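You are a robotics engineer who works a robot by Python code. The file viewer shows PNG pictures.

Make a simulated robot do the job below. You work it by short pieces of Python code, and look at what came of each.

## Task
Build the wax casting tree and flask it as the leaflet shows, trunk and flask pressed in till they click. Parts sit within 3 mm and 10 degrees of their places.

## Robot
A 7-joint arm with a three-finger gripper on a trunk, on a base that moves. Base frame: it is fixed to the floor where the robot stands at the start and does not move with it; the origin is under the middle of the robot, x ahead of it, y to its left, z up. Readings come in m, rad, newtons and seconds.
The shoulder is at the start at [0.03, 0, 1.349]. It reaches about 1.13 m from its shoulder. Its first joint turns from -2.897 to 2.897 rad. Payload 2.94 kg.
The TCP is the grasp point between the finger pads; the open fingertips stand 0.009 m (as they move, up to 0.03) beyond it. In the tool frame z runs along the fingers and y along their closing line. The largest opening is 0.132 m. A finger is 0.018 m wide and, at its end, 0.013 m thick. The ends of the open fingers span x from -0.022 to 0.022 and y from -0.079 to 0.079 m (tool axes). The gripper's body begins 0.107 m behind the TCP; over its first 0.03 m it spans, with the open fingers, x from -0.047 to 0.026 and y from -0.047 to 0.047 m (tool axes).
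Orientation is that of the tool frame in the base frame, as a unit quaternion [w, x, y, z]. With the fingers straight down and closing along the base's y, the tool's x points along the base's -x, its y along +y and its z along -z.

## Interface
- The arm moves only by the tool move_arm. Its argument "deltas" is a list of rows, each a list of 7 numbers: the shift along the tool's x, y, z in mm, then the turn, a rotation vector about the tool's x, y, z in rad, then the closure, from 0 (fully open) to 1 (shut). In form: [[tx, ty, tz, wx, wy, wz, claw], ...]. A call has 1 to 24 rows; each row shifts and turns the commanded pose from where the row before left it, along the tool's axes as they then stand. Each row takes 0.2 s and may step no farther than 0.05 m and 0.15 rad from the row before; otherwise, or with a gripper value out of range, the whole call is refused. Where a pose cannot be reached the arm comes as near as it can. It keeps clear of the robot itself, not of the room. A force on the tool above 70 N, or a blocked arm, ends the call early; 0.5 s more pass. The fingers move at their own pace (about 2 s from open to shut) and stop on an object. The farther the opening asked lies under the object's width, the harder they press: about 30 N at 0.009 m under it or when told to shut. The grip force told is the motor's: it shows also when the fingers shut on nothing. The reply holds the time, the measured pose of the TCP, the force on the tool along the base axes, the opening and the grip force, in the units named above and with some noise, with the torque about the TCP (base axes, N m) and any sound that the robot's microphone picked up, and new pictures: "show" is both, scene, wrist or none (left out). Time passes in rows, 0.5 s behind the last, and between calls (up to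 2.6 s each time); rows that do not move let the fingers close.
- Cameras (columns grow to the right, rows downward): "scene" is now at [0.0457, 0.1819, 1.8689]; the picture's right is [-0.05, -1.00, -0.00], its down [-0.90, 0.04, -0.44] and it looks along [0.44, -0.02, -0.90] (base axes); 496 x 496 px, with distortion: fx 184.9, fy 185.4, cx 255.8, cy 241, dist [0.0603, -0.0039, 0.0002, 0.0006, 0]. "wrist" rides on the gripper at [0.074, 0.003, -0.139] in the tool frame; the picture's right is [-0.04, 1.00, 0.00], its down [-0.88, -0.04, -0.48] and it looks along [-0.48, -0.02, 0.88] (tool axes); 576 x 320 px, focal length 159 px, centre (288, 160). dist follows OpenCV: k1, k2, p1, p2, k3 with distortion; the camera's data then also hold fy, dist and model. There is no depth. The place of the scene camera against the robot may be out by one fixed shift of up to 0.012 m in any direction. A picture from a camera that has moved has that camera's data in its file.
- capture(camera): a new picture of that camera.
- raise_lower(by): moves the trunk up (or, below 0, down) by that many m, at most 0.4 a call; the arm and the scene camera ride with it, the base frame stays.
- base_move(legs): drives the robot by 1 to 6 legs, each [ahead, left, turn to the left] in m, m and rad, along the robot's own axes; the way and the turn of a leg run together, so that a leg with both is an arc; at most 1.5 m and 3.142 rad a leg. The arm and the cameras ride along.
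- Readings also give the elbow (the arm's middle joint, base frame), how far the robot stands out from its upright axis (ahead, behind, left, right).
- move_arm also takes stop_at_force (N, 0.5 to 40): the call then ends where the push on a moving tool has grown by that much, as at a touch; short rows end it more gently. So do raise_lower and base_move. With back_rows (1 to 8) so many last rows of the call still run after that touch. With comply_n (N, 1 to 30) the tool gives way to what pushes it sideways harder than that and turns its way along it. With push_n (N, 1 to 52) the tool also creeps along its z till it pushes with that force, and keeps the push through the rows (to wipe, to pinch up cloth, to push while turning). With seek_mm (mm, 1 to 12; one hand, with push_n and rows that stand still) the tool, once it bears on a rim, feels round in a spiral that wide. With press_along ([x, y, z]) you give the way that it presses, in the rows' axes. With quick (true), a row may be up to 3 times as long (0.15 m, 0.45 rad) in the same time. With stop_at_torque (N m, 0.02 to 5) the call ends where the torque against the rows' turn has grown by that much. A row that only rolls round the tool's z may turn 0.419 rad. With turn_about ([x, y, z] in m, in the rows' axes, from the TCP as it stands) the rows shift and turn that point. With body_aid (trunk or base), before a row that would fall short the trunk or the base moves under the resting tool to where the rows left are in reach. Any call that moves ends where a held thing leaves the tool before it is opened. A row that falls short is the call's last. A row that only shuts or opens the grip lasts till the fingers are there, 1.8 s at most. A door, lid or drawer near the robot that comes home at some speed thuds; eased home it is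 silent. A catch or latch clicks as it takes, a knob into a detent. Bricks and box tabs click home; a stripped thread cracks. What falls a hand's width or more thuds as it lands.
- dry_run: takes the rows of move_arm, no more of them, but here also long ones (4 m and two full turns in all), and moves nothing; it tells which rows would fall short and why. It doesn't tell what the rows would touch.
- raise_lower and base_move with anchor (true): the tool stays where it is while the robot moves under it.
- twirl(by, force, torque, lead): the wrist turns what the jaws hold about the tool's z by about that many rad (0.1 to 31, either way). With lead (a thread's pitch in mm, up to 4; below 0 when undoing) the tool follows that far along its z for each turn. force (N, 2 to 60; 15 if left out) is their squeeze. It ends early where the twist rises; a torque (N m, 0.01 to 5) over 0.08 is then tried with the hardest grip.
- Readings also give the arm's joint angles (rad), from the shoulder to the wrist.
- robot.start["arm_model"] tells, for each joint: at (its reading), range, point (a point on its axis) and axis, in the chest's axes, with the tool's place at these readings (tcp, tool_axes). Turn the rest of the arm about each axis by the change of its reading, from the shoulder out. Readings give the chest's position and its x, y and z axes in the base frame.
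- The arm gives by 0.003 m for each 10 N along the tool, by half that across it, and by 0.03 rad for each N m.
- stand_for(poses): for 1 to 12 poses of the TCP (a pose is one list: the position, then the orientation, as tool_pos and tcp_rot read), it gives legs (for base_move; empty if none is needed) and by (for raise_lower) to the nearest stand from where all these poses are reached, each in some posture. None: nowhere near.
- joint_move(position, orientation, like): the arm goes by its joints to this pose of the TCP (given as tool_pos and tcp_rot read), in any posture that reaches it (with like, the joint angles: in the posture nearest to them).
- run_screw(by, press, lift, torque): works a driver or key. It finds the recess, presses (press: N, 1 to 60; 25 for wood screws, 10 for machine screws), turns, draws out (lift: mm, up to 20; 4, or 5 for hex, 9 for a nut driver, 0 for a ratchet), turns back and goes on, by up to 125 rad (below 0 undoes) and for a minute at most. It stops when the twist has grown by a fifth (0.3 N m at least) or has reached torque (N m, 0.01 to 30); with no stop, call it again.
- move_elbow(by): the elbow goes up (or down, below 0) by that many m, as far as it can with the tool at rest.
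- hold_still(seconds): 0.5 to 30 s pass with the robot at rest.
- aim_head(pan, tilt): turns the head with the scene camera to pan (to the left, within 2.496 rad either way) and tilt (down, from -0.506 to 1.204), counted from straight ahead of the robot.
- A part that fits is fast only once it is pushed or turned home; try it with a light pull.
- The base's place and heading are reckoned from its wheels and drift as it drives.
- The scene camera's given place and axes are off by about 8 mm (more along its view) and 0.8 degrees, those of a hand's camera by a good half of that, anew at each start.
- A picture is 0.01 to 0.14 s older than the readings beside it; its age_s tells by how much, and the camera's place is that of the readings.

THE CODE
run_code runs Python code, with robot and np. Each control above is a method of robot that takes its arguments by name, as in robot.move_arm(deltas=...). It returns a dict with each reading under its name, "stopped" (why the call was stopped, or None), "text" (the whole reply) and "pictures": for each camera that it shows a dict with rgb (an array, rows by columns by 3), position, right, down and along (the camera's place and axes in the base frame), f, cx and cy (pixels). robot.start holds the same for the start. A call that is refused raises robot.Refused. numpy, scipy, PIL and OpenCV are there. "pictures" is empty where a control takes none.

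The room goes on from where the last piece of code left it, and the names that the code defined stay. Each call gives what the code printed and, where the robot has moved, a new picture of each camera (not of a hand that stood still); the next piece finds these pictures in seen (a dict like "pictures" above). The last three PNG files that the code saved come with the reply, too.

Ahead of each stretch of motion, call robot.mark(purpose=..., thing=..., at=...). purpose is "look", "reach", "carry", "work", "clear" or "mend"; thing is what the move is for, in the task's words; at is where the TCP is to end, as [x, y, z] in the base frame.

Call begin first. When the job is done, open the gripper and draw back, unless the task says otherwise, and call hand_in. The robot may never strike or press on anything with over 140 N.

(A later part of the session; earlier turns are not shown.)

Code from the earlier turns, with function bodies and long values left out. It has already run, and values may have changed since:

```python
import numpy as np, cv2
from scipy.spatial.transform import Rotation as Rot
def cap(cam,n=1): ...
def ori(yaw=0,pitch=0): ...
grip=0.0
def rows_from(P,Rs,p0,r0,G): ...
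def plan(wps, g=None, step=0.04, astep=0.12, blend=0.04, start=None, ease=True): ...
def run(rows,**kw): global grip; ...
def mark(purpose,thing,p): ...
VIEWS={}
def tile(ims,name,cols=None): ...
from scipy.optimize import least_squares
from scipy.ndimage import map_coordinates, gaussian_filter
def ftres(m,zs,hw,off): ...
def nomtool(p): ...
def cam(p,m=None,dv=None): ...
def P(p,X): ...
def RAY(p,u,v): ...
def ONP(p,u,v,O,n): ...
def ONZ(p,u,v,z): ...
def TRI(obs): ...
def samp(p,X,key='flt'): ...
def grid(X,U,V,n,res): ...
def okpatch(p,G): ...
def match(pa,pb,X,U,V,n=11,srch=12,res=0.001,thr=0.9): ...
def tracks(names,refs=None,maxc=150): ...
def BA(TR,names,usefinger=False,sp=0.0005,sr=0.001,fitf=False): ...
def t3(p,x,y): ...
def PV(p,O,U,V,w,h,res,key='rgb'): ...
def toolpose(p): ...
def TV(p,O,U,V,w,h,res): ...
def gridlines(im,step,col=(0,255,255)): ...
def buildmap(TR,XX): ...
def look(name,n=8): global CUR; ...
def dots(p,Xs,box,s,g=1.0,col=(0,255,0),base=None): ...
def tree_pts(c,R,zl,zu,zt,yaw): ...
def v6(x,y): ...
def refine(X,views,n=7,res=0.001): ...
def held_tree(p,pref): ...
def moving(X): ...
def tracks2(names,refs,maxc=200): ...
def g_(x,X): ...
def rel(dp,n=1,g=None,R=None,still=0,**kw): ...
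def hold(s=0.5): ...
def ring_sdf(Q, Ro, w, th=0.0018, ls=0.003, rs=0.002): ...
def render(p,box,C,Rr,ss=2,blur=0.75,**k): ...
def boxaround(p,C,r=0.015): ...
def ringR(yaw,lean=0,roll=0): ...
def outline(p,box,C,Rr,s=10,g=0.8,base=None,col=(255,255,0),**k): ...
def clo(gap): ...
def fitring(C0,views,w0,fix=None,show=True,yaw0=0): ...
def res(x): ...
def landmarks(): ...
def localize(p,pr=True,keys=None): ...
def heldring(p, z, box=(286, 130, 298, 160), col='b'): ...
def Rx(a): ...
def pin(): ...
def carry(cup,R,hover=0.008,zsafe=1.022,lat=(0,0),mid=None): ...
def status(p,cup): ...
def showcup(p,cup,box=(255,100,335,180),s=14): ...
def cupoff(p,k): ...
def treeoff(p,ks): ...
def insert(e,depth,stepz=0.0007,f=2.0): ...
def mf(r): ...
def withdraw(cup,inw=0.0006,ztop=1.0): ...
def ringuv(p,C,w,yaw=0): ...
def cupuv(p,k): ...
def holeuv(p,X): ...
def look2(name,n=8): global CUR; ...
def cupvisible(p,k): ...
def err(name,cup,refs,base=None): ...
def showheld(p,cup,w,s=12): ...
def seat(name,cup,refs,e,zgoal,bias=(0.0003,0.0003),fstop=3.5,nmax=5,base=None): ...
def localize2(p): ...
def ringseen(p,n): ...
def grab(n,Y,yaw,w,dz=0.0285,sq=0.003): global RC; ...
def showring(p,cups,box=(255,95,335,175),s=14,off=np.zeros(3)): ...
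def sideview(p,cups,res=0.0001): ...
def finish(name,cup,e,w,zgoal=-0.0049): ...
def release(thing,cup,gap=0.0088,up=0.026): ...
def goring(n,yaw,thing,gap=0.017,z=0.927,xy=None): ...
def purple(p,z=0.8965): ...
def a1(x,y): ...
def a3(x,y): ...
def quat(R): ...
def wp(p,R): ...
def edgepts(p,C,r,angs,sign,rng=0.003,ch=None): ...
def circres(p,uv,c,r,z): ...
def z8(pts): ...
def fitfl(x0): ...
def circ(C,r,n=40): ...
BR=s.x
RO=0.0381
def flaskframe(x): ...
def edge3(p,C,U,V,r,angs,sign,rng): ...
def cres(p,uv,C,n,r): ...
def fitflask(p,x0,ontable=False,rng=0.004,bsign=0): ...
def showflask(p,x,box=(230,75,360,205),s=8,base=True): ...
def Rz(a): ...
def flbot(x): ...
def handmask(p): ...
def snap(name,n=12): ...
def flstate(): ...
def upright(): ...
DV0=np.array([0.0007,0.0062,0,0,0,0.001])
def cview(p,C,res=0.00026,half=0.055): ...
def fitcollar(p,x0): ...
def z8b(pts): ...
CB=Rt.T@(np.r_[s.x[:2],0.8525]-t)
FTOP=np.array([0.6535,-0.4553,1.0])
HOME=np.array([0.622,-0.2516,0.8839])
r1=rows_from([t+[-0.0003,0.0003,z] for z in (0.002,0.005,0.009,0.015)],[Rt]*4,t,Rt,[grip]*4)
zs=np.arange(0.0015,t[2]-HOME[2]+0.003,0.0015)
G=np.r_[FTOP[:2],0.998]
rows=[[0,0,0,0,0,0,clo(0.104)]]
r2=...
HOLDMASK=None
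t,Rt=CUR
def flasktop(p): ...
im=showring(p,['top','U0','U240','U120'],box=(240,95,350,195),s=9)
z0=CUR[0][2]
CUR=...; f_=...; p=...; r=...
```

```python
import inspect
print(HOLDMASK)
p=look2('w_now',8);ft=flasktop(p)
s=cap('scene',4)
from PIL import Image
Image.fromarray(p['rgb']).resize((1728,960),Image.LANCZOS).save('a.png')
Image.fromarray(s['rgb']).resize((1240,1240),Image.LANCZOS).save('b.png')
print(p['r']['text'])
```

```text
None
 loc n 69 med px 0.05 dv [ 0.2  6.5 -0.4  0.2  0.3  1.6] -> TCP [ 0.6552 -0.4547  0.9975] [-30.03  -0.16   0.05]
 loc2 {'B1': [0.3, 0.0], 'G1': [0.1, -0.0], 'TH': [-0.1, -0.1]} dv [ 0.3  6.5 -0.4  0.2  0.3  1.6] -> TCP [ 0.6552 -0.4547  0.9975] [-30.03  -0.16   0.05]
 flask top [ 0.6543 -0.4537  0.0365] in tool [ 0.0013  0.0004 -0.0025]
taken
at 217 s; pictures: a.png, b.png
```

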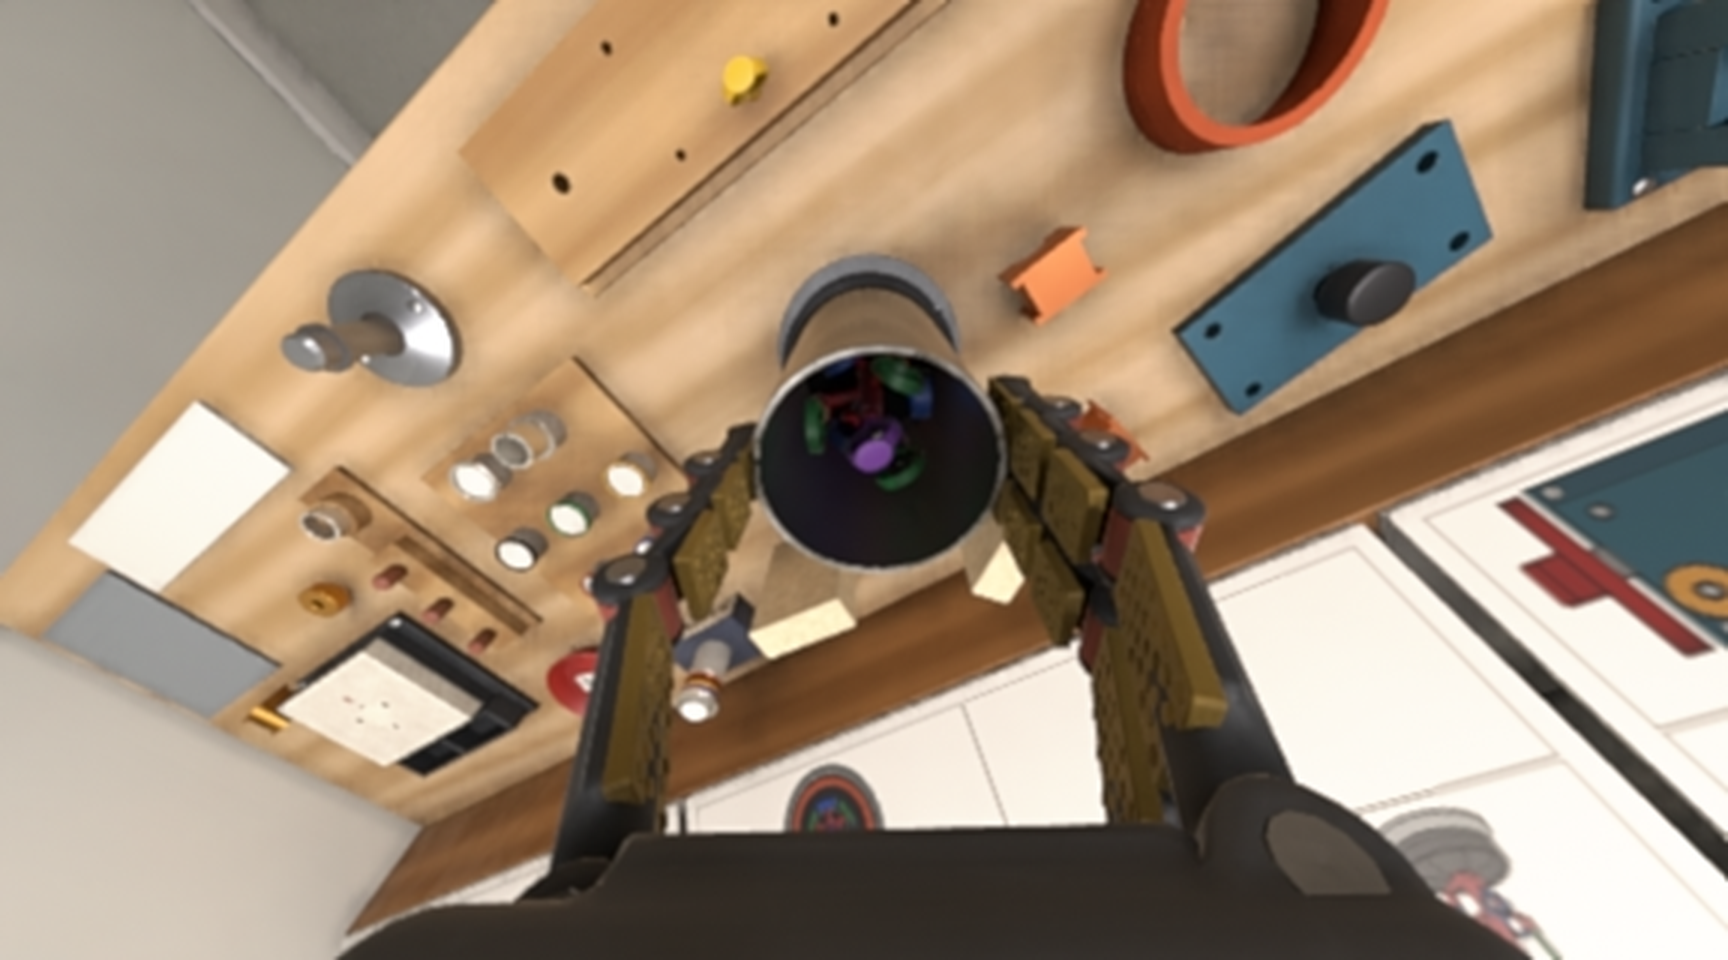

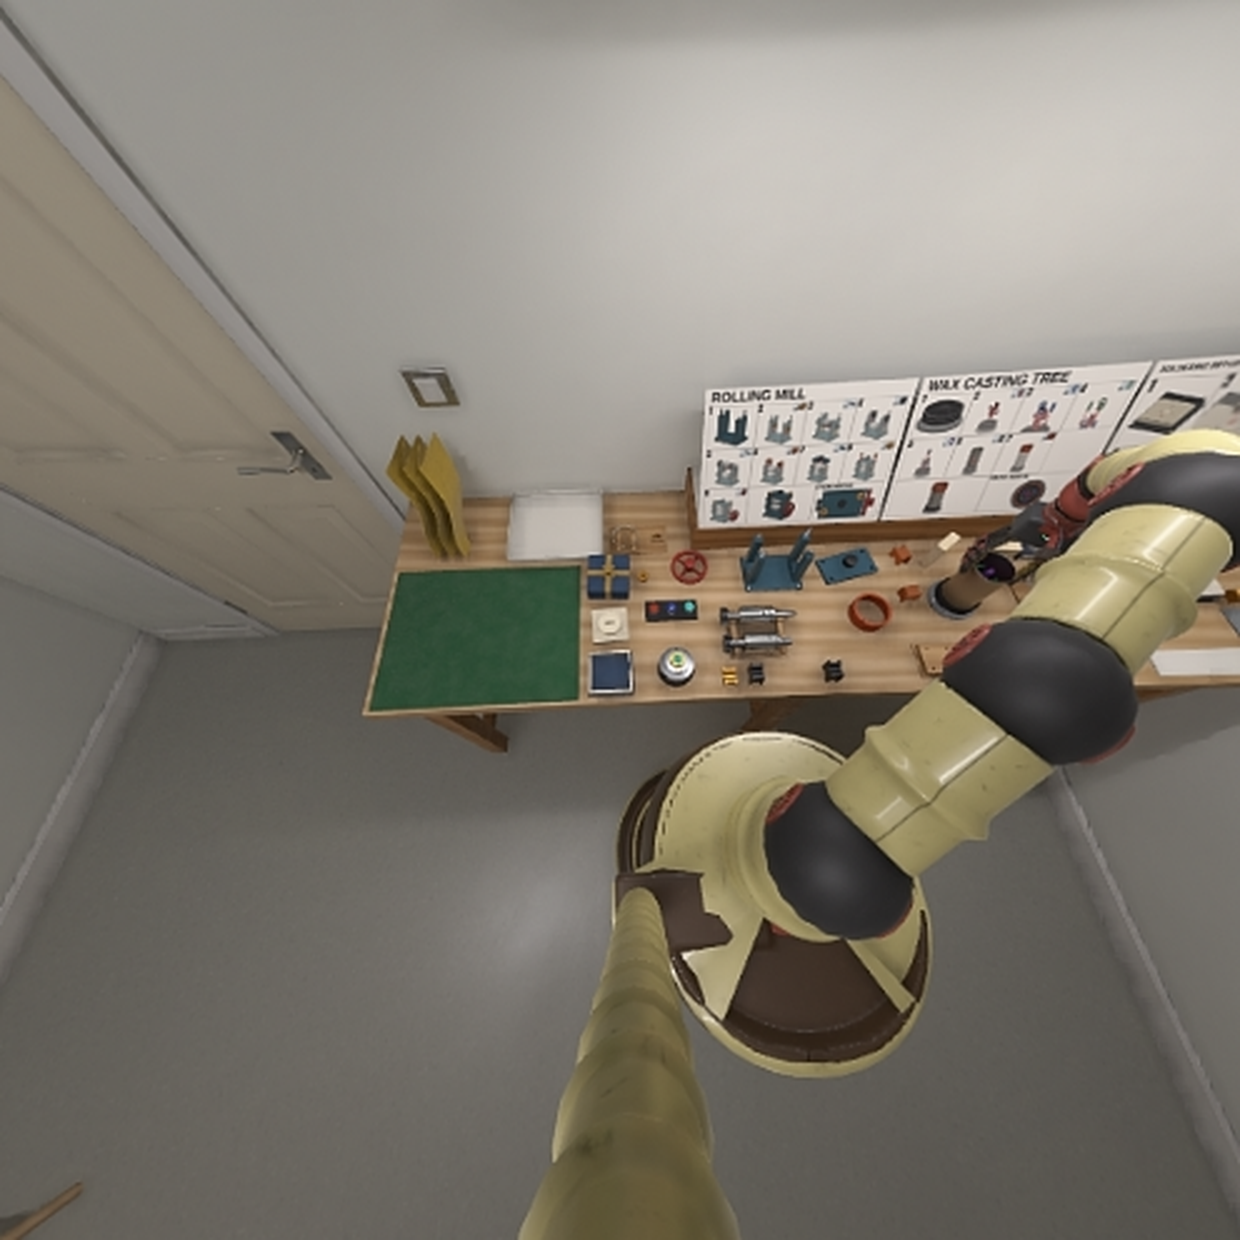

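```python
t,Rt=CUR
d=np.r_[(FTOP-ft)[:2]*0.85,0.011]
mark('mend','flask',t+d)
g=clo(0.067)
rows=[[0,0,0,0,0,0,g]]+rows_from([t+d*k for k in (0.3,0.7,1.0)],[ori(-30,0)]*3,t,Rt,[g]*3)+[[0,0,0,0,0,0,g]]*3
r=run(rows);p=look2('w_lift',8);f=mf(r)
def flasktop2(p,z):
    t,Rt=toolpose(p)
    C=np.r_[FTOP[:2],z]
    ti=edgepts(p,C,0.0359,np.arange(0,360,6),+1)
    s=least_squares(lambda y:circres(p,ti,y[:2],y[2],z),np.r_[FTOP[:2],0.0359],x_scale=0.001,loss='cauchy',f_scale=0.0003)
    s2=least_squares(lambda y:circres(p,ti,y[:2],0.0361,y[2]),np.r_[FTOP[:2],z],x_scale=0.001,loss='cauchy',f_scale=0.0003)
    print(' flask top (z fixed %.4f)'%z,s.x,' (R fixed)',s2.x,len(ti));return np.r_[s.x[:2],z]
ft=flasktop2(p,CUR[0][2]+0.0035)
im=dots(p,np.r_[circ(ft,0.0359),circ(np.r_[BR[0],BR[1],BR[3]],BR[2])],(230,70,360,200),8)
Image.fromarray(im).save('a.png')
```

```text
>> mean force: [-0.21, 0.34, -3.6]
  >> joints allow a turn about the tool's z of: [3.316, -2.618]
t 219.1 p [ 0.6537 -0.4621  1.0095] yaw,pitch,roll [-29.99  -0.24   0.09] F [-0.1 -0.5 -4. ] T [ 0.04 -0.01  0.01] gap 0.0757 gf 29.4 stop None
 loc n 65 med px 0.05 dv [ 1.3  6.1 -0.  -0.7 -0.4  0.7] -> TCP [ 0.654  -0.4556  1.0081] [-30.05  -0.29   0.13]
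 loc2 {'B1': [0.3, 0.0], 'B2': [0.1, 0.2], 'G1': [0.2, 0.1], 'TH': [-0.1, -0.1]} dv [ 1.3  6.2 -0.  -0.9 -0.5  0.6] -> TCP [ 0.654  -0.4556  1.0081] [-30.05  -0.28   0.12]
 mean F bench [-0.1   0.39 -3.6 ] tool [0.26 0.28 3.6 ]
 flask top (z fixed 1.0116) [ 0.6525 -0.4543  0.0361]  (R fixed) [ 0.6525 -0.4542  1.0118] 37
at 219 s; pictures: scene, wrist, a.png
```

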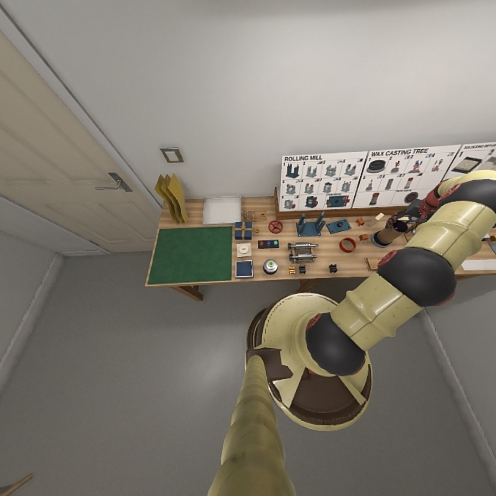

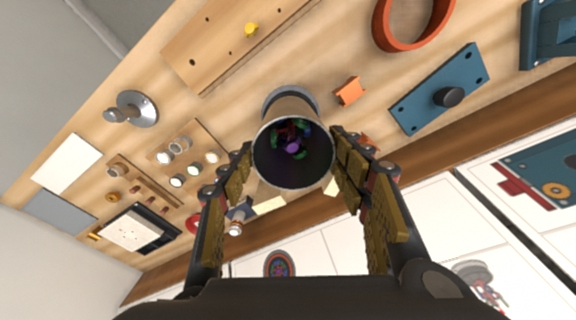

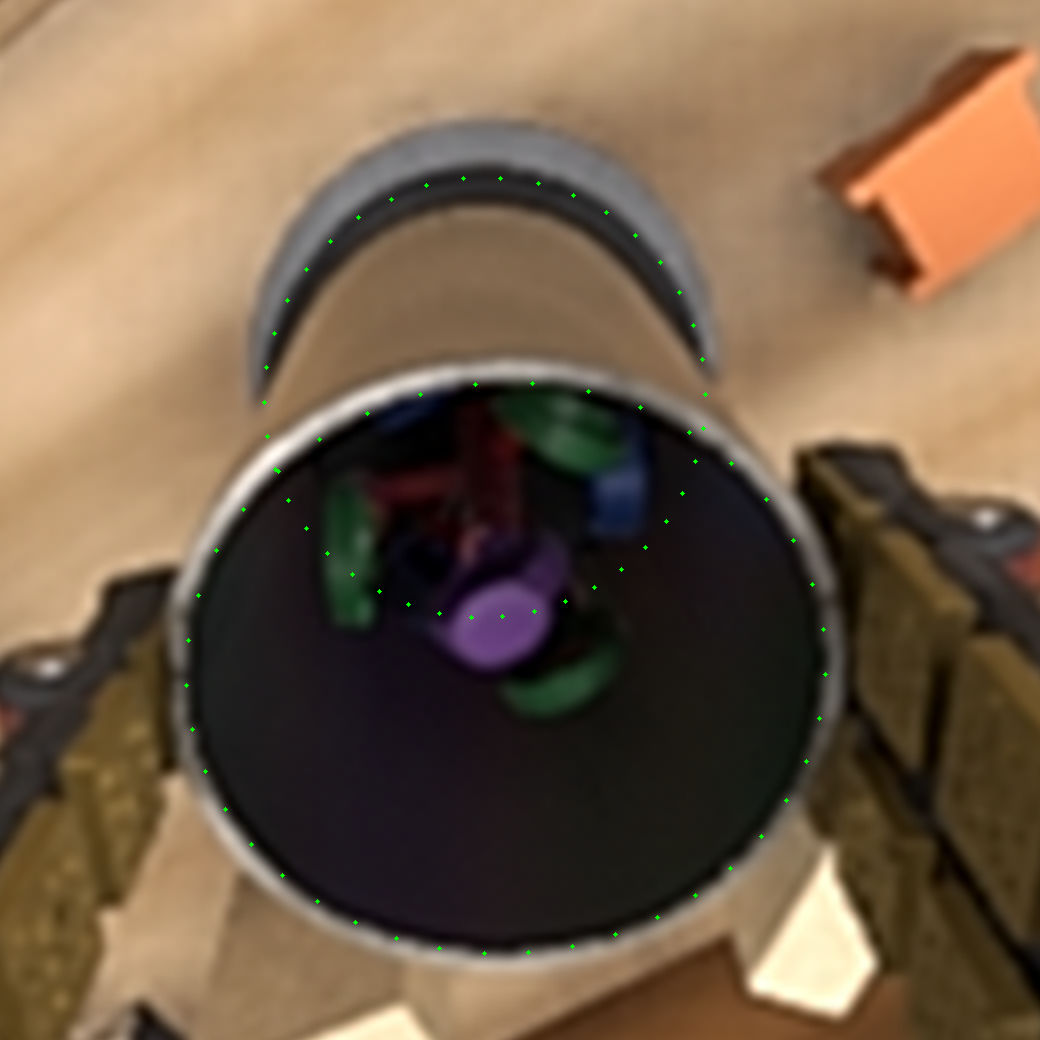

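```python
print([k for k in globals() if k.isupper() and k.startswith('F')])
for k in ['FB','FT','FR','FL']:
    if k in globals(): print(k,globals()[k])
zb=1.0118-0.1226
Cb=np.r_[BR[0],BR[1],zb]
# near side angles
c,Rc=cam(p);a0=np.degrees(np.arctan2(*(c-Cb)[[1,0]]));print(a0)
tb=edgepts(p,Cb,0.038,np.arange(a0-62,a0+63,4),-1,rng=0.004)
for R_ in (0.0375,0.038):
    s=least_squares(lambda y:circres(p,tb,y[:2],R_,zb),Cb[:2],x_scale=0.001,loss='cauchy',f_scale=0.0003);print(R_,s.x,len(tb),np.round(np.std(s.fun)*1000,2))
to=edgepts(p,np.r_[BR[0],BR[1],BR[3]],BR[2],np.arange(a0-62,a0+63,4),+1,rng=0.005)
s2=least_squares(lambda y:circres(p,to,y[:2],BR[2],y[2]),np.r_[Cb[:2],0.88],x_scale=0.001,loss='cauchy',f_scale=0.0003);print(s2.x)
im=dots(p,circ(np.r_[s.x,zb],0.038),(245,75,335,135),12,.7)
im=dots(p,circ(np.r_[BR[0],BR[1],BR[3]],BR[2]),(245,75,335,135),12,.7,(255,0,0),im)
Image.fromarray(im).save('a.png')
```

```text
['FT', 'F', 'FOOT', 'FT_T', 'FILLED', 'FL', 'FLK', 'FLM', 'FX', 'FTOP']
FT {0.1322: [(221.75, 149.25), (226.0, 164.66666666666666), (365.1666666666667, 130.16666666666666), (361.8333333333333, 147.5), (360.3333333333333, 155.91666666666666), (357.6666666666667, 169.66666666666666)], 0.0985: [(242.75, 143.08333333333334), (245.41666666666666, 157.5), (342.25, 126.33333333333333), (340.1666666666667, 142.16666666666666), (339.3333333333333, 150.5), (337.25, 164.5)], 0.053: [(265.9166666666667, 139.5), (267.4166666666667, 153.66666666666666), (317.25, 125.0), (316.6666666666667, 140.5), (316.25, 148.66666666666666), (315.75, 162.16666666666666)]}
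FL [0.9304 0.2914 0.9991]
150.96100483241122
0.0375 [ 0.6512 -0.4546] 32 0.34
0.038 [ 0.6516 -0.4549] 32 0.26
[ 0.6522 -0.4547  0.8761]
at 219 s; pictures: a.png
```

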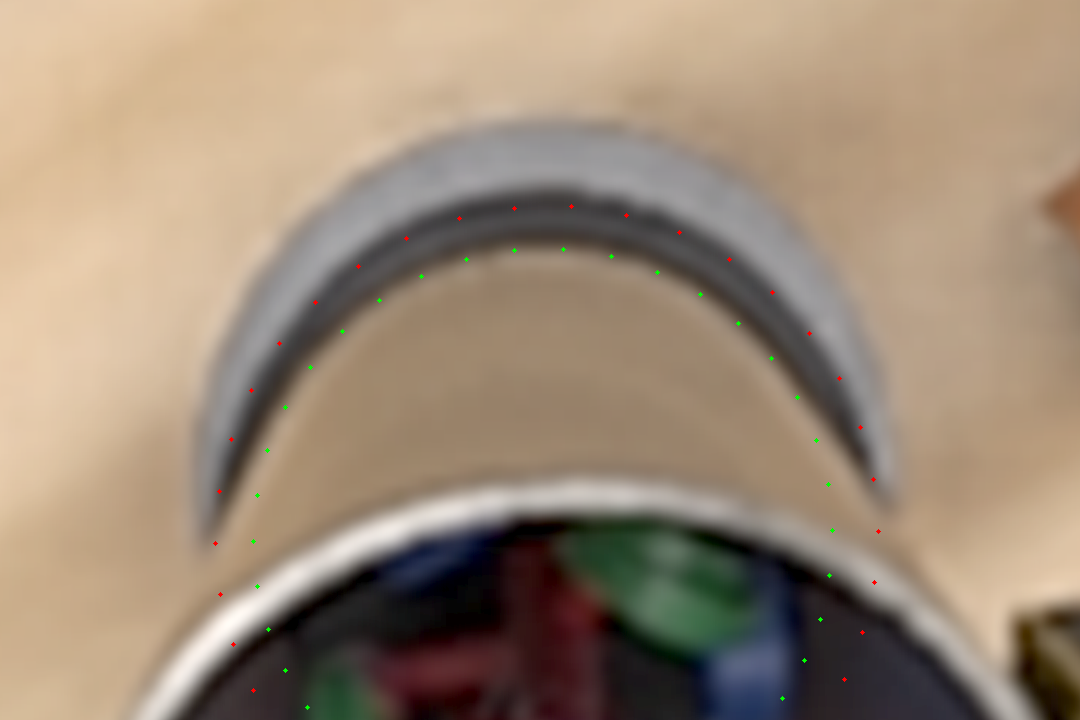

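```python
t,Rt=CUR
dxy=np.array([0.0012,-0.0006])
zs=-np.array([0.001,0.003,0.006,0.009,0.011,0.0125,0.014,0.0155,0.017,0.018])
mark('work','flask',t+np.r_[dxy,-0.012])
Rg=ori(-30,0)
rows=rows_from([t+np.r_[dxy,z] for z in zs],[Rg]*len(zs),t,Rt,[grip]*len(zs))+[[0,0,0,0,0,0,grip]]*3
r=run(rows,stop_at_force=22);p=look2('w_press',8)
print(r['text'])
ft=flasktop2(p,1.0)
```

```text
>> mean force: [-7.12, 6.08, 17.85]
  >> joints allow a turn about the tool's z of: [3.316, -2.618]
t 221.9 p [ 0.6554 -0.4617  0.999 ] yaw,pitch,roll [-29.88   0.22   0.14] F [-4.7  7.5 18. ] T [0.19 0.16 0.03] gap 0.0757 gf 29.1 stop None
 loc n 67 med px 0.06 dv [-1.1  8.2 -0.9  0.2  0.9  1.4] -> TCP [ 0.655  -0.4553  1.    ] [-29.96   0.1    0.05]
 loc2 {'B1': [0.2, 0.0], 'G1': [0.1, -0.0], 'TH': [0.1, 0.1]} dv [-1.1  8.3 -0.9  0.1  0.9  1.3] -> TCP [ 0.6551 -0.4553  1.    ] [-29.96   0.11   0.04]
time_s: 221.9
tool_pos: [0.7652, -0.239, 0.999]
tcp_rot: [0.002, 0.105, 0.994, 0.001]
ft_force: [-6.8, 5.7, 18.0]
mean force: [-7.12, 6.08, 17.85]
wrist_torque: [0.13, 0.21, 0.03]
finger_gap: 0.0757
gripper_force: 29.1
joint angles: [0.859, 0.965, 0.342, 0.934, 0.003, 0.897, -0.33]
elbow: [0.4579, -0.0607, 1.4938]
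joints allow a turn about the tool's z of: [3.316, -2.618]
trunk travel left (down, up): [-0.412, 0.128]
robot x, y, heading: [0.0833, 0.1396, 0.321]
stands out: [0.594, 0.295, 0.27, 0.642]
chest position: [0.0834, 0.1415, 1.348]
chest axes: [[0.9495, 0.3137, -0.0022], [-0.3137, 0.9495, 0.0008], [0.0023, 0.0, 1.0]]
head pan, tilt: [-0.049, 1.11]
 flask top (z fixed 1.0000) [ 0.6531 -0.4538  0.0367]  (R fixed) [ 0.6521 -0.4533  1.0022] 28
at 222 s; pictures: scene, wrist
```

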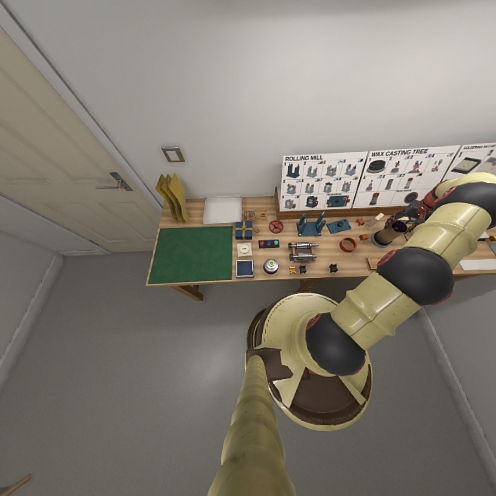

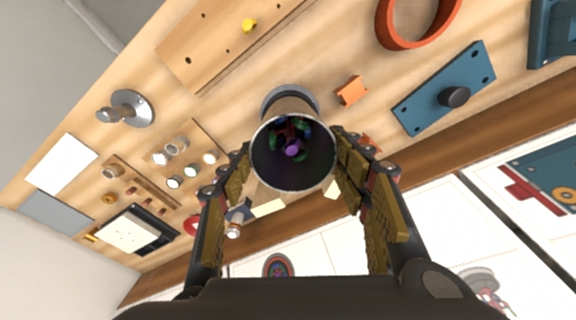

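```python
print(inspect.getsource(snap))
def foot(p,zb,show=True):
    Cb=np.r_[BR[0],BR[1],zb]
    c,Rc=cam(p);a0=np.degrees(np.arctan2(*(c-Cb)[[1,0]]))
    tb=edgepts(p,Cb,0.038,np.arange(a0-62,a0+63,4),-1,rng=0.004)
    s=least_squares(lambda y:circres(p,tb,y[:2],0.038,zb),Cb[:2],x_scale=0.001,loss='cauchy',f_scale=0.0003);print(' foot',s.x,len(tb),np.round(np.std(s.fun)*1000,2))
    im=dots(p,circ(np.r_[s.x,zb],0.038),(245,75,335,135),8,.6)
    return dots(p,circ(np.r_[BR[0],BR[1],BR[3]],BR[2]),(245,75,335,135),8,.6,(255,0,0),im)
im=foot(p,0.8865)
Image.fromarray(im).save('a.png')
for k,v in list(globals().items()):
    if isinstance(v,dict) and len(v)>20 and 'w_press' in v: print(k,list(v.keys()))
```

```text
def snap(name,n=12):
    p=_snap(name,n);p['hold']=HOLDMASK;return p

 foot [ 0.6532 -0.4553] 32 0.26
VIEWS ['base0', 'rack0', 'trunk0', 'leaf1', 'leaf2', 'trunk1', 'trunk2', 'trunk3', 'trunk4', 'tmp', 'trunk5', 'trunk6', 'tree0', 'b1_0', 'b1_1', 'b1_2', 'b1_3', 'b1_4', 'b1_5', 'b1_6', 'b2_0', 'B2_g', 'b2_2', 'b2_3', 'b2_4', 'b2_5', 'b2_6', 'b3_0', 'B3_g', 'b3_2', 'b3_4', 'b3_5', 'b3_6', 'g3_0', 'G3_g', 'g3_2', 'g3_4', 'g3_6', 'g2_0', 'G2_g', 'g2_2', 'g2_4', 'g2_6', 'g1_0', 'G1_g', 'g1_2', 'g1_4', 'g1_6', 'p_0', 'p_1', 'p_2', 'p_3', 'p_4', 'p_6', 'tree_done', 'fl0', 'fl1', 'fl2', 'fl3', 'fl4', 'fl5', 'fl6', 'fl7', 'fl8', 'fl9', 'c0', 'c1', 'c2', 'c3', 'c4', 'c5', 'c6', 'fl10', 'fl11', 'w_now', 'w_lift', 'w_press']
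at 222 s; pictures: a.png
```

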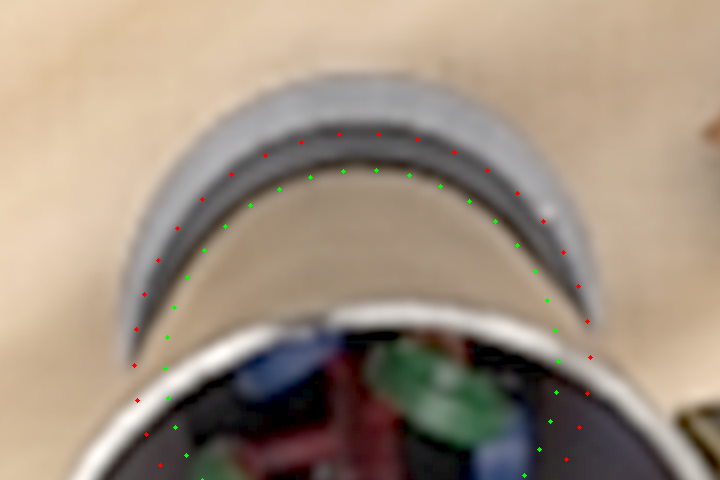

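```python
ims=[]
for n in ['fl6','fl7','fl8','fl9','fl10','fl11','w_press']:
    q=VIEWS[n];t_,R_=toolpose(q);print(n,'TCP',t_,q['r'].get('time_s'))
    try:
        flasktop2(q,1.0);ims.append(foot(q,0.8865))
    except Exception as e: print(e)
tile(ims[-4:],'a.png')
ims=[]
for n in ['base0','trunk3','tree0','fl3']:
    q=VIEWS[n];u,v=P(q,np.array([[BR[0],BR[1],0.88]]))[0];print(n,u,v)
    box=(int(u-45),int(v-40),int(u+45),int(v+40))
    try: ims.append(dots(q,circ(np.r_[BR[0],BR[1],BR[3]],BR[2]),box,7,.5))
    except Exception as e: print(e)
tile(ims,'b.png')
```

```text
fl6 TCP [ 0.6545 -0.4534  1.0082] None
 flask top (z fixed 1.0000) [ 0.6535 -0.4553  0.0359]  (R fixed) [ 0.6535 -0.4553  1.    ] 0
numpy/_core/_methods.py:222: RuntimeWarning: Degrees of freedom <= 0 for slice
  ret = _var(a, axis=axis, dtype=dtype, out=out, ddof=ddof,
numpy/_core/_methods.py:180: RuntimeWarning: invalid value encountered in divide
  arrmean = um.true_divide(arrmean, div, out=arrmean,
numpy/_core/_methods.py:214: RuntimeWarning: invalid value encountered in scalar divide
  ret = ret.dtype.type(ret / rcount)
 foot [ 0.6531 -0.4552] 0 nan
fl7 TCP [ 0.652  -0.4548  0.9932] None
 flask top (z fixed 1.0000) [ 0.6535 -0.4553  0.0359]  (R fixed) [ 0.6535 -0.4553  1.    ] 0
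 foot [ 0.6531 -0.4552] 0 nan
fl8 TCP [ 0.6519 -0.4549  0.9933] None
 flask top (z fixed 1.0000) [ 0.6535 -0.4553  0.0359]  (R fixed) [ 0.6535 -0.4553  1.    ] 0
 foot [ 0.6531 -0.4552] 0 nan
fl9 TCP [ 0.6524 -0.4539  1.0445] None
 flask top (z fixed 1.0000) [ 0.6535 -0.4553  0.0357]  (R fixed) [ 0.6545 -0.4558  0.9982] 60
 foot [ 0.6525 -0.4545] 32 0.16
fl10 TCP [ 0.6548 -0.456   0.9971] None
 flask top (z fixed 1.0000) [ 0.6534 -0.4553  0.036 ]  (R fixed) [ 0.6536 -0.4555  0.9995] 60
 foot [ 0.6524 -0.4547] 32 0.16
fl11 TCP [ 0.6552 -0.4547  0.9975] None
 flask top (z fixed 1.0000) [ 0.6543 -0.4538  0.0365]  (R fixed) [ 0.6536 -0.4534  1.0015] 37
 foot [ 0.6527 -0.4544] 32 0.21
w_press TCP [ 0.6551 -0.4553  1.    ] None
 flask top (z fixed 1.0000) [ 0.6531 -0.4538  0.0367]  (R fixed) [ 0.6521 -0.4533  1.0022] 28
 foot [ 0.6532 -0.4553] 32 0.26
base0 293.0797674036686 117.74402752278695
trunk3 293.70110421318327 122.49368361363807
tree0 292.88000998607004 119.23170578504022
fl3 -2950.7327661158774 -909.0294717885693
box offset can't be negative
at 222 s; pictures: b.png
```

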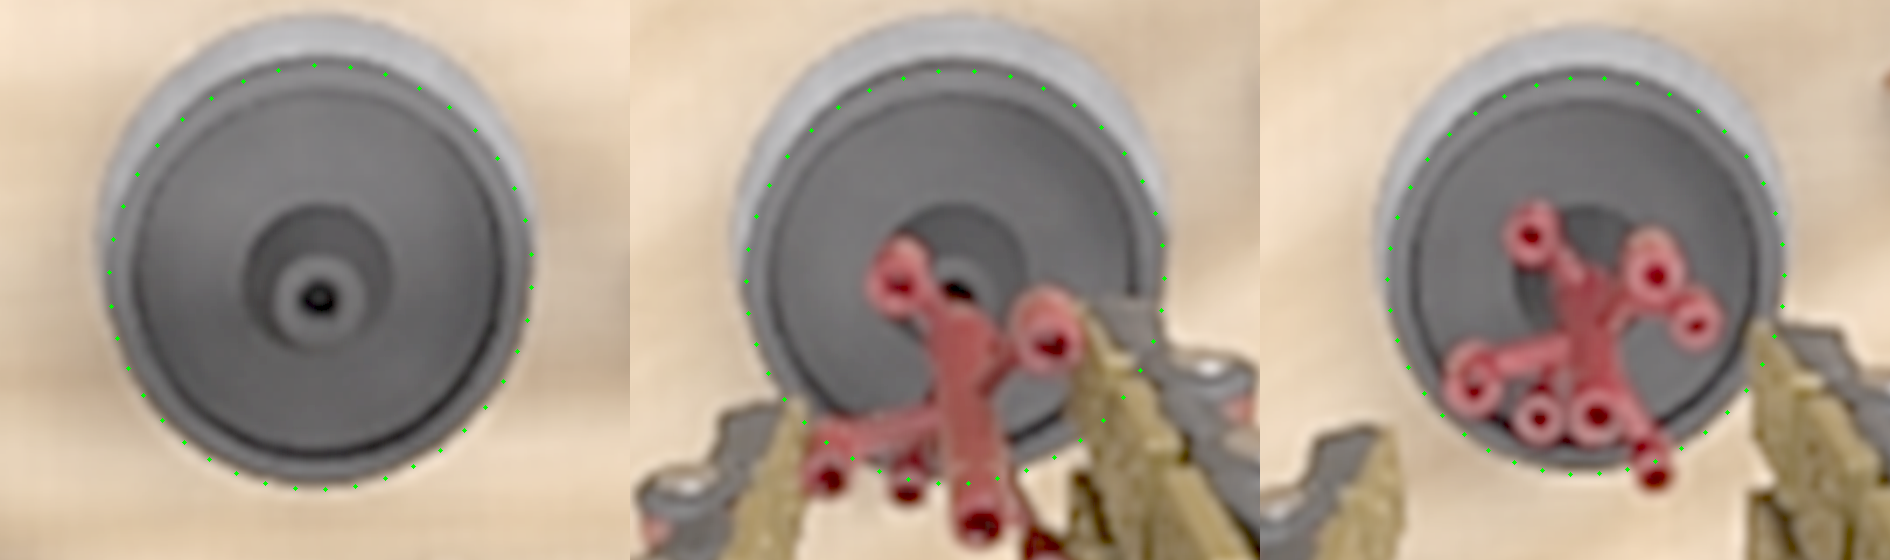

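```python
def rimfit(p,C0,R_=0.0360):
    C=np.array(C0,float)
    for it in range(4):
        ti=edgepts(p,C,R_,np.arange(0,360,4),+1,rng=0.004 if it<2 else 0.002)
        s=least_squares(lambda y:circres(p,ti,y[:2],R_,y[2]),C,x_scale=0.001,loss='cauchy',f_scale=0.0003);C=s.x
    t,Rt=toolpose(p)
    print(' rim',C,len(ti),np.round(np.std(s.fun)*1000,2),'in tool',np.round(Rt.T@(C-t)*1000,1));return C
ims=[]
for n,z in [('fl10',1.0),('fl11',1.001),('w_lift',1.0118),('w_press',1.005)]:
    q=VIEWS[n];print(n);C=rimfit(q,np.r_[FTOP[:2],z]);ims.append(dots(q,circ(C,0.036),(235,80,355,200),5,.7))
tile(ims,'a.png')
```

```text
fl10
 rim [ 0.6535 -0.4554  0.9999] 90 0.46 in tool [ 1.5 -0.1 -2.8]
fl11
 rim [ 0.6535 -0.4533  1.0018] 56 0.2 in tool [ 2.2  0.4 -4.3]
w_lift
 rim [ 0.6523 -0.4541  1.0122] 55 0.21 in tool [ 2.3  0.4 -4. ]
w_press
 rim [ 0.6505 -0.4522  1.0112] 55 0.33 in tool [  5.5   0.5 -11.3]
at 222 s; pictures: none, as the robot has not moved
```

```python
t,Rt=CUR
mark('mend','flask',t+[0,0,0.002])
r=rel([0,0,0.0115],n=3,still=3);p=look2('w_un',8);f=mf(r)
C=rimfit(p,np.r_[0.651,-0.453,CUR[0][2]+0.011])
im=foot(p,C[2]-0.1226)
tile([im,dots(p,circ(C,0.036),(235,90,355,200),5,.7)],'a.png')
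```

```text
>> mean force: [-0.55, 2.42, -3.75]
  >> joints allow a turn about the tool's z of: [3.316, -2.618]
t 223.5 p [ 0.654  -0.4635  1.0018] yaw,pitch,roll [-30.11   0.41   0.5 ] F [ 0.3  1.8 -6.7] T [ 0.2  -0.2   0.01] gap 0.0757 gf 29.7 stop None
 loc n 68 med px 0.06 dv [-0.3  6.4 -0.6  0.9 -0.1  1. ] -> TCP [ 0.6541 -0.4565  1.0009] [-30.09   0.36   0.47]
 loc2 {'B1': [0.4, 0.0], 'G1': [0.2, -0.1], 'TH': [0.1, 0.1]} dv [-0.3  6.5 -0.6  0.8 -0.1  0.9] -> TCP [ 0.6541 -0.4564  1.0009] [-30.09   0.37   0.47]
 mean F bench [ 0.22  2.47 -3.75] tool [1.08 2.22 3.76]
 rim [ 0.6495 -0.4533  1.0121] 54 0.26 in tool [  5.5   0.5 -11.3]
 foot [ 0.6529 -0.4555] 32 0.22
at 224 s; pictures: scene, wrist, a.png
```

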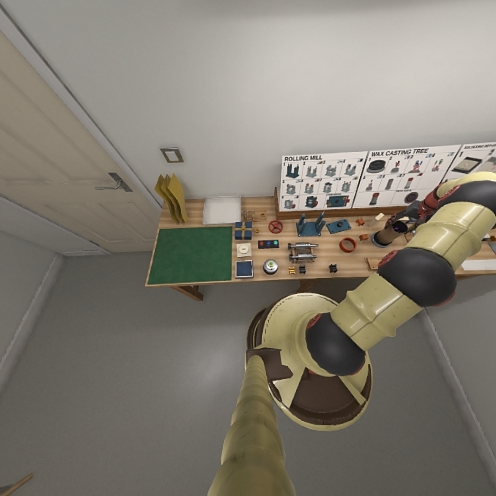

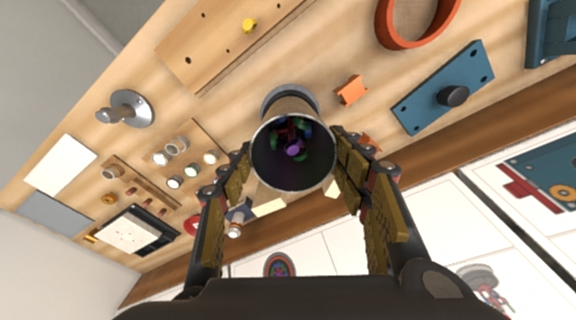

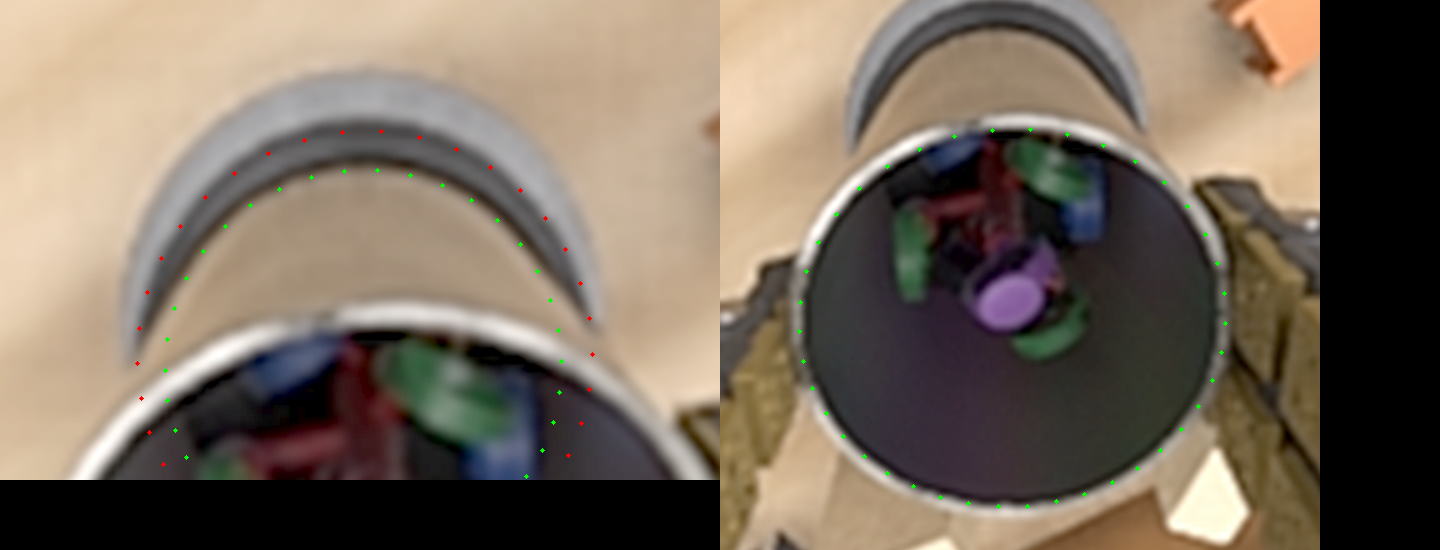

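```python
def rimpts(p,C,R_,angs,rng=0.003):
    out=[]
    for a in np.radians(angs):
        rr=np.linspace(R_-rng-0.002,R_+rng,81);dv_=np.array([np.cos(a),np.sin(a),0]);tv=np.array([-np.sin(a),np.cos(a),0])
        G=np.array(C)+rr[:,None,None]*dv_+np.array([-.001,0,.001])[None,:,None]*tv
        s_=gaussian_filter(samp(p,G).mean(1).mean(1),2);g=np.gradient(s_)
        # first strong rising edge from inside
        ks=[k for k in range(3,78) if g[k]>=g[k-1] and g[k]>g[k+1] and g[k]>0.45*g.max()]
        if ks: out.append(P(p,G[ks[0],1])[0])
    return np.array(out)
def flaskfit(p,C0,Rin=0.0360,show=False):
    C=np.array(C0,float);c,Rc=cam(p)
    a0=np.degrees(np.arctan2(*(c-C)[[1,0]]))
    tb=edgepts(p,np.r_[BR[0],BR[1],0.8865],0.038,np.arange(a0-62,a0+63,4),-1,rng=0.004)
    F0=least_squares(lambda y:circres(p,tb,y[:2],0.038,0.8865),C[:2],x_scale=0.001,loss='cauchy',f_scale=0.0003).x
    Fo=np.r_[F0+[0.0007,-0.0005],0.8865]
    def res(y,uv):
        n=(y[:3]-Fo);n/=np.linalg.norm(n);o=[]
        for u,v in uv:
            d=ONZ(p,u,v,0.9)-c;X=c+d*((y[:3]-c)@n)/(d@n);o.append(np.linalg.norm(X-y[:3])-Rin)
        return np.array(o)
    for it in range(3):
        uv=rimpts(p,C,Rin,np.arange(0,360,4));s=least_squares(res,C,args=(uv,),x_scale=0.001,loss='cauchy',f_scale=0.0003);C=s.x
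    t,Rt=toolpose(p)
    print(' top',C,'sd',np.round(np.median(abs(s.fun))*1000,2),'in tool',np.round(Rt.T@(C-t)*1000,1),'foot(bias removed)',Fo,'lean deg',np.round(np.degrees((C-Fo)[:2]/(C-Fo)[2]),2))
    return C,Fo,uv
ims=[]
for n,z in [('fl10',1.0),('fl11',1.001),('w_lift',1.0118),('w_press',1.005),('w_un',1.006)]:
    q=VIEWS[n];print(n,toolpose(q)[0]);C,Fo,uv=flaskfit(q,np.r_[FTOP[:2],z])
    ims.append(dots(q,[ONZ(q,u,v,1.0) for u,v in uv[::2]],(240,100,345,200),6,.7))
tile(ims[-3:],'a.png')
Image.open('a.png').save('c.png')
```

```text
fl10 [ 0.6548 -0.456   0.9971]
 top [ 0.6535 -0.4554  0.9999] sd 0.13 in tool [ 1.5 -0.1 -2.8] foot(bias removed) [ 0.6531 -0.4552  0.8865] lean deg [ 0.18 -0.08]
fl11 [ 0.6552 -0.4547  0.9975]
 top [ 0.6536 -0.4534  1.0013] sd 0.1 in tool [ 2.1  0.4 -3.7] foot(bias removed) [ 0.6533 -0.455   0.8865] lean deg [0.15 0.79]
w_lift [ 0.654  -0.4556  1.0081]
 top [ 0.6524 -0.4542  1.0117] sd 0.12 in tool [ 2.1  0.4 -3.5] foot(bias removed) [ 0.6526 -0.4555  0.8865] lean deg [-0.07  0.62]
w_press [ 0.6551 -0.4553  1.    ]
 top [ 0.651  -0.4525  1.0093] sd 0.12 in tool [ 4.9  0.4 -9.4] foot(bias removed) [ 0.654  -0.4558  0.8865] lean deg [-1.37  1.55]
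w_un [ 0.6541 -0.4564  1.0009]
 top [ 0.65   -0.4537  1.0101] sd 0.14 in tool [ 4.9  0.4 -9.3] foot(bias removed) [ 0.6539 -0.4562  0.8865] lean deg [-1.83  1.14]
at 224 s; pictures: a.png, c.png
```

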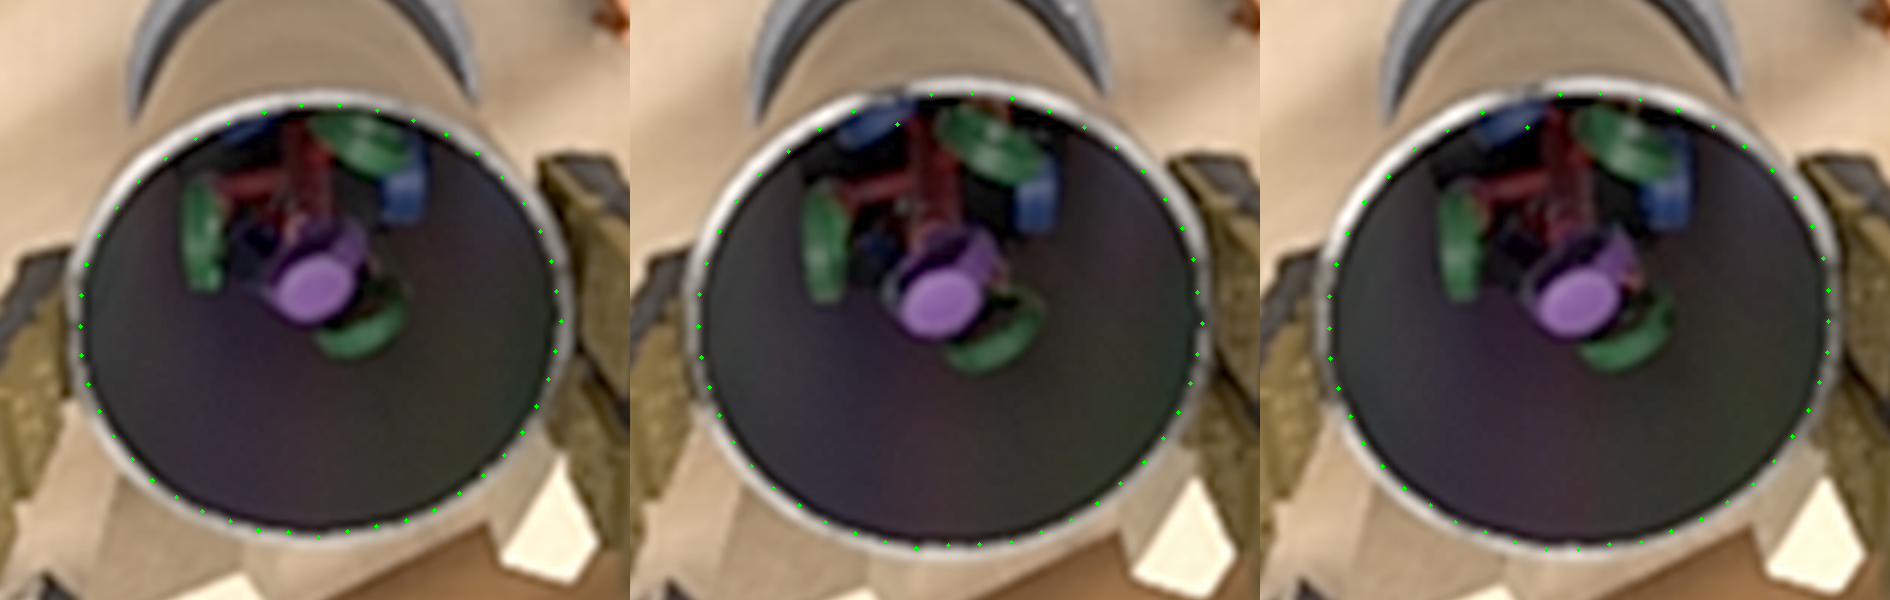

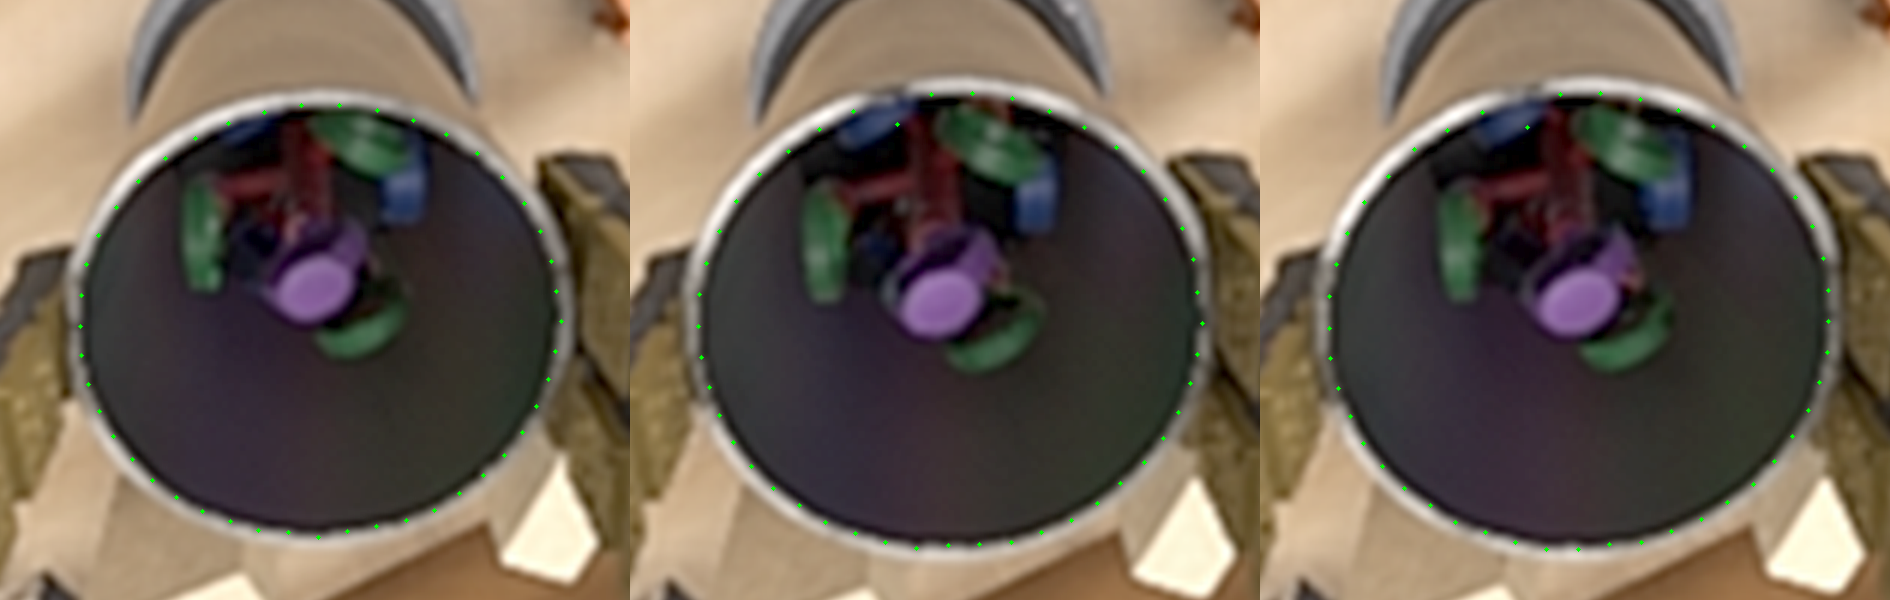

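```python
t,Rt=CUR
Cf=np.array([0.6500,-0.4542,1.0101]);Ff=np.array([0.6537,-0.4574,0.8865])
Ft=np.array([0.6531,-0.4552,0.8865]);nt=np.array([0.0003,-0.0001,0.1134]);nt/=np.linalg.norm(nt)
n=(Cf-Ff)/np.linalg.norm(Cf-Ff);dR=Rot.from_rotvec(np.cross(n,nt)).as_matrix()
t2=Ft+dR@(t-Ff);R2=dR@Rt;print(t2-t,np.degrees(np.cross(n,nt)))
mark('mend','flask',t2)
r=rel(t2-t,n=3,R=R2,still=3);p=look2('w_up',8);f=mf(r)
C,Fo,uv=flaskfit(p,np.r_[FTOP[:2],1.010])
```

```text
[ 0.0031 -0.0009 -0.0001] [ 1.5327  1.8653 -0.0024]
  >> mean force: [-0.1, -0.11, -3.81]
  >> joints allow a turn about the tool's z of: [3.316, -2.618]
t 224.8 p [ 0.6578 -0.4644  1.0019] yaw,pitch,roll [-29.99  -2.2    0.11] F [ 0.6  0.1 -4.3] T [-0.02 -0.    0.01] gap 0.0757 gf 29.1 stop None
 loc n 67 med px 0.06 dv [ 0.5  6.8  0.2  0.6 -0.2  1.3] -> TCP [ 0.6573 -0.4579  1.0012] [-30.06  -2.26   0.2 ]
 loc2 {'B1': [0.2, 0.1], 'B2': [0.1, 0.2], 'G1': [0.2, 0.1], 'TH': [0.0, 0.1]} dv [ 0.5  6.8  0.1  0.5 -0.3  1.3] -> TCP [ 0.6573 -0.4579  1.0012] [-30.07  -2.25   0.2 ]
 mean F bench [-0.13 -0.07 -3.81] tool [-0.08 -0.14  3.81]
 top [ 0.6535 -0.4553  1.0107] sd 0.11 in tool [ 5.   0.3 -9.3] foot(bias removed) [ 0.6529 -0.4557  0.8865] lean deg [0.27 0.15]
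at 225 s; pictures: scene, wrist
```

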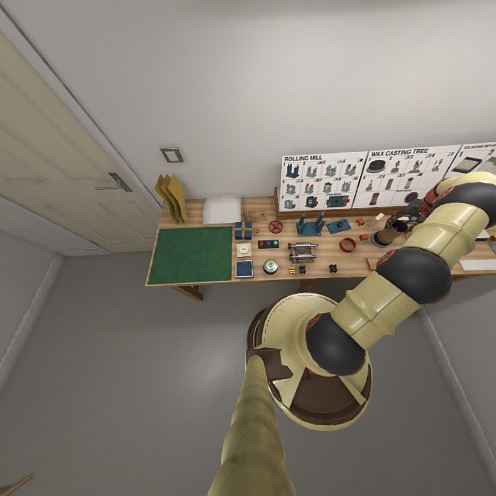

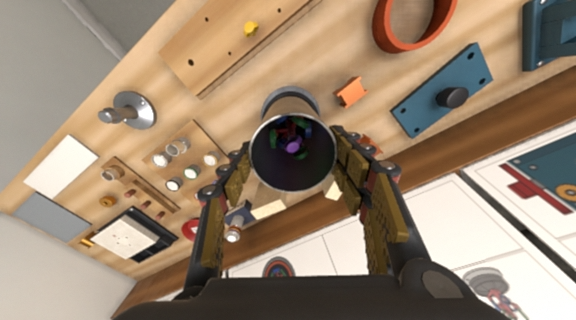

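```python
t,Rt=CUR
dxy=np.array([0.0001,0.0004])
zs=-np.array([0.0005,0.002,0.004,0.006,0.008,0.009])
mark('carry','flask',t+np.r_[dxy,-0.009])
rows=rows_from([t+np.r_[dxy,z] for z in zs],[Rt]*len(zs),t,Rt,[grip]*len(zs))+[[0,0,0,0,0,0,grip]]*2
r=run(rows,stop_at_force=5);p=look2('w_in',8)
if 'mean force' in r: mf(r)
C,Fo,uv=flaskfit(p,np.r_[FTOP[:2],CUR[0][2]+0.0095])
```

```text
>> mean force: [-1.08, -0.92, -3.53]
  >> joints allow a turn about the tool's z of: [3.316, -2.618]
t 226.6 p [ 0.6587 -0.4636  0.9936] yaw,pitch,roll [-30.    -2.18  -0.12] F [-0.7 -0.8 -3.9] T [-0.11  0.08  0.  ] gap 0.0757 gf 29.0 stop None
 loc n 70 med px 0.07 dv [ 0.5  6.4 -0.8 -1.3  2.4  1.5] -> TCP [ 0.6584 -0.4567  0.9921] [-30.04  -2.23   0.01]
 loc2 {'B1': [0.3, 0.1], 'G1': [0.1, 0.1], 'TH': [-0.2, -0.1]} dv [ 0.6  6.4 -0.8 -1.4  2.4  1.4] -> TCP [ 0.6584 -0.4567  0.9921] [-30.05  -2.23   0.01]
 mean F bench [-1.31 -0.55 -3.53] tool [ 0.72 -1.13  3.56]
 top [ 0.6546 -0.4541  1.0017] sd 0.12 in tool [ 5.   0.3 -9.4] foot(bias removed) [ 0.6534 -0.4548  0.8865] lean deg [0.57 0.33]
at 227 s; pictures: scene, wrist
```

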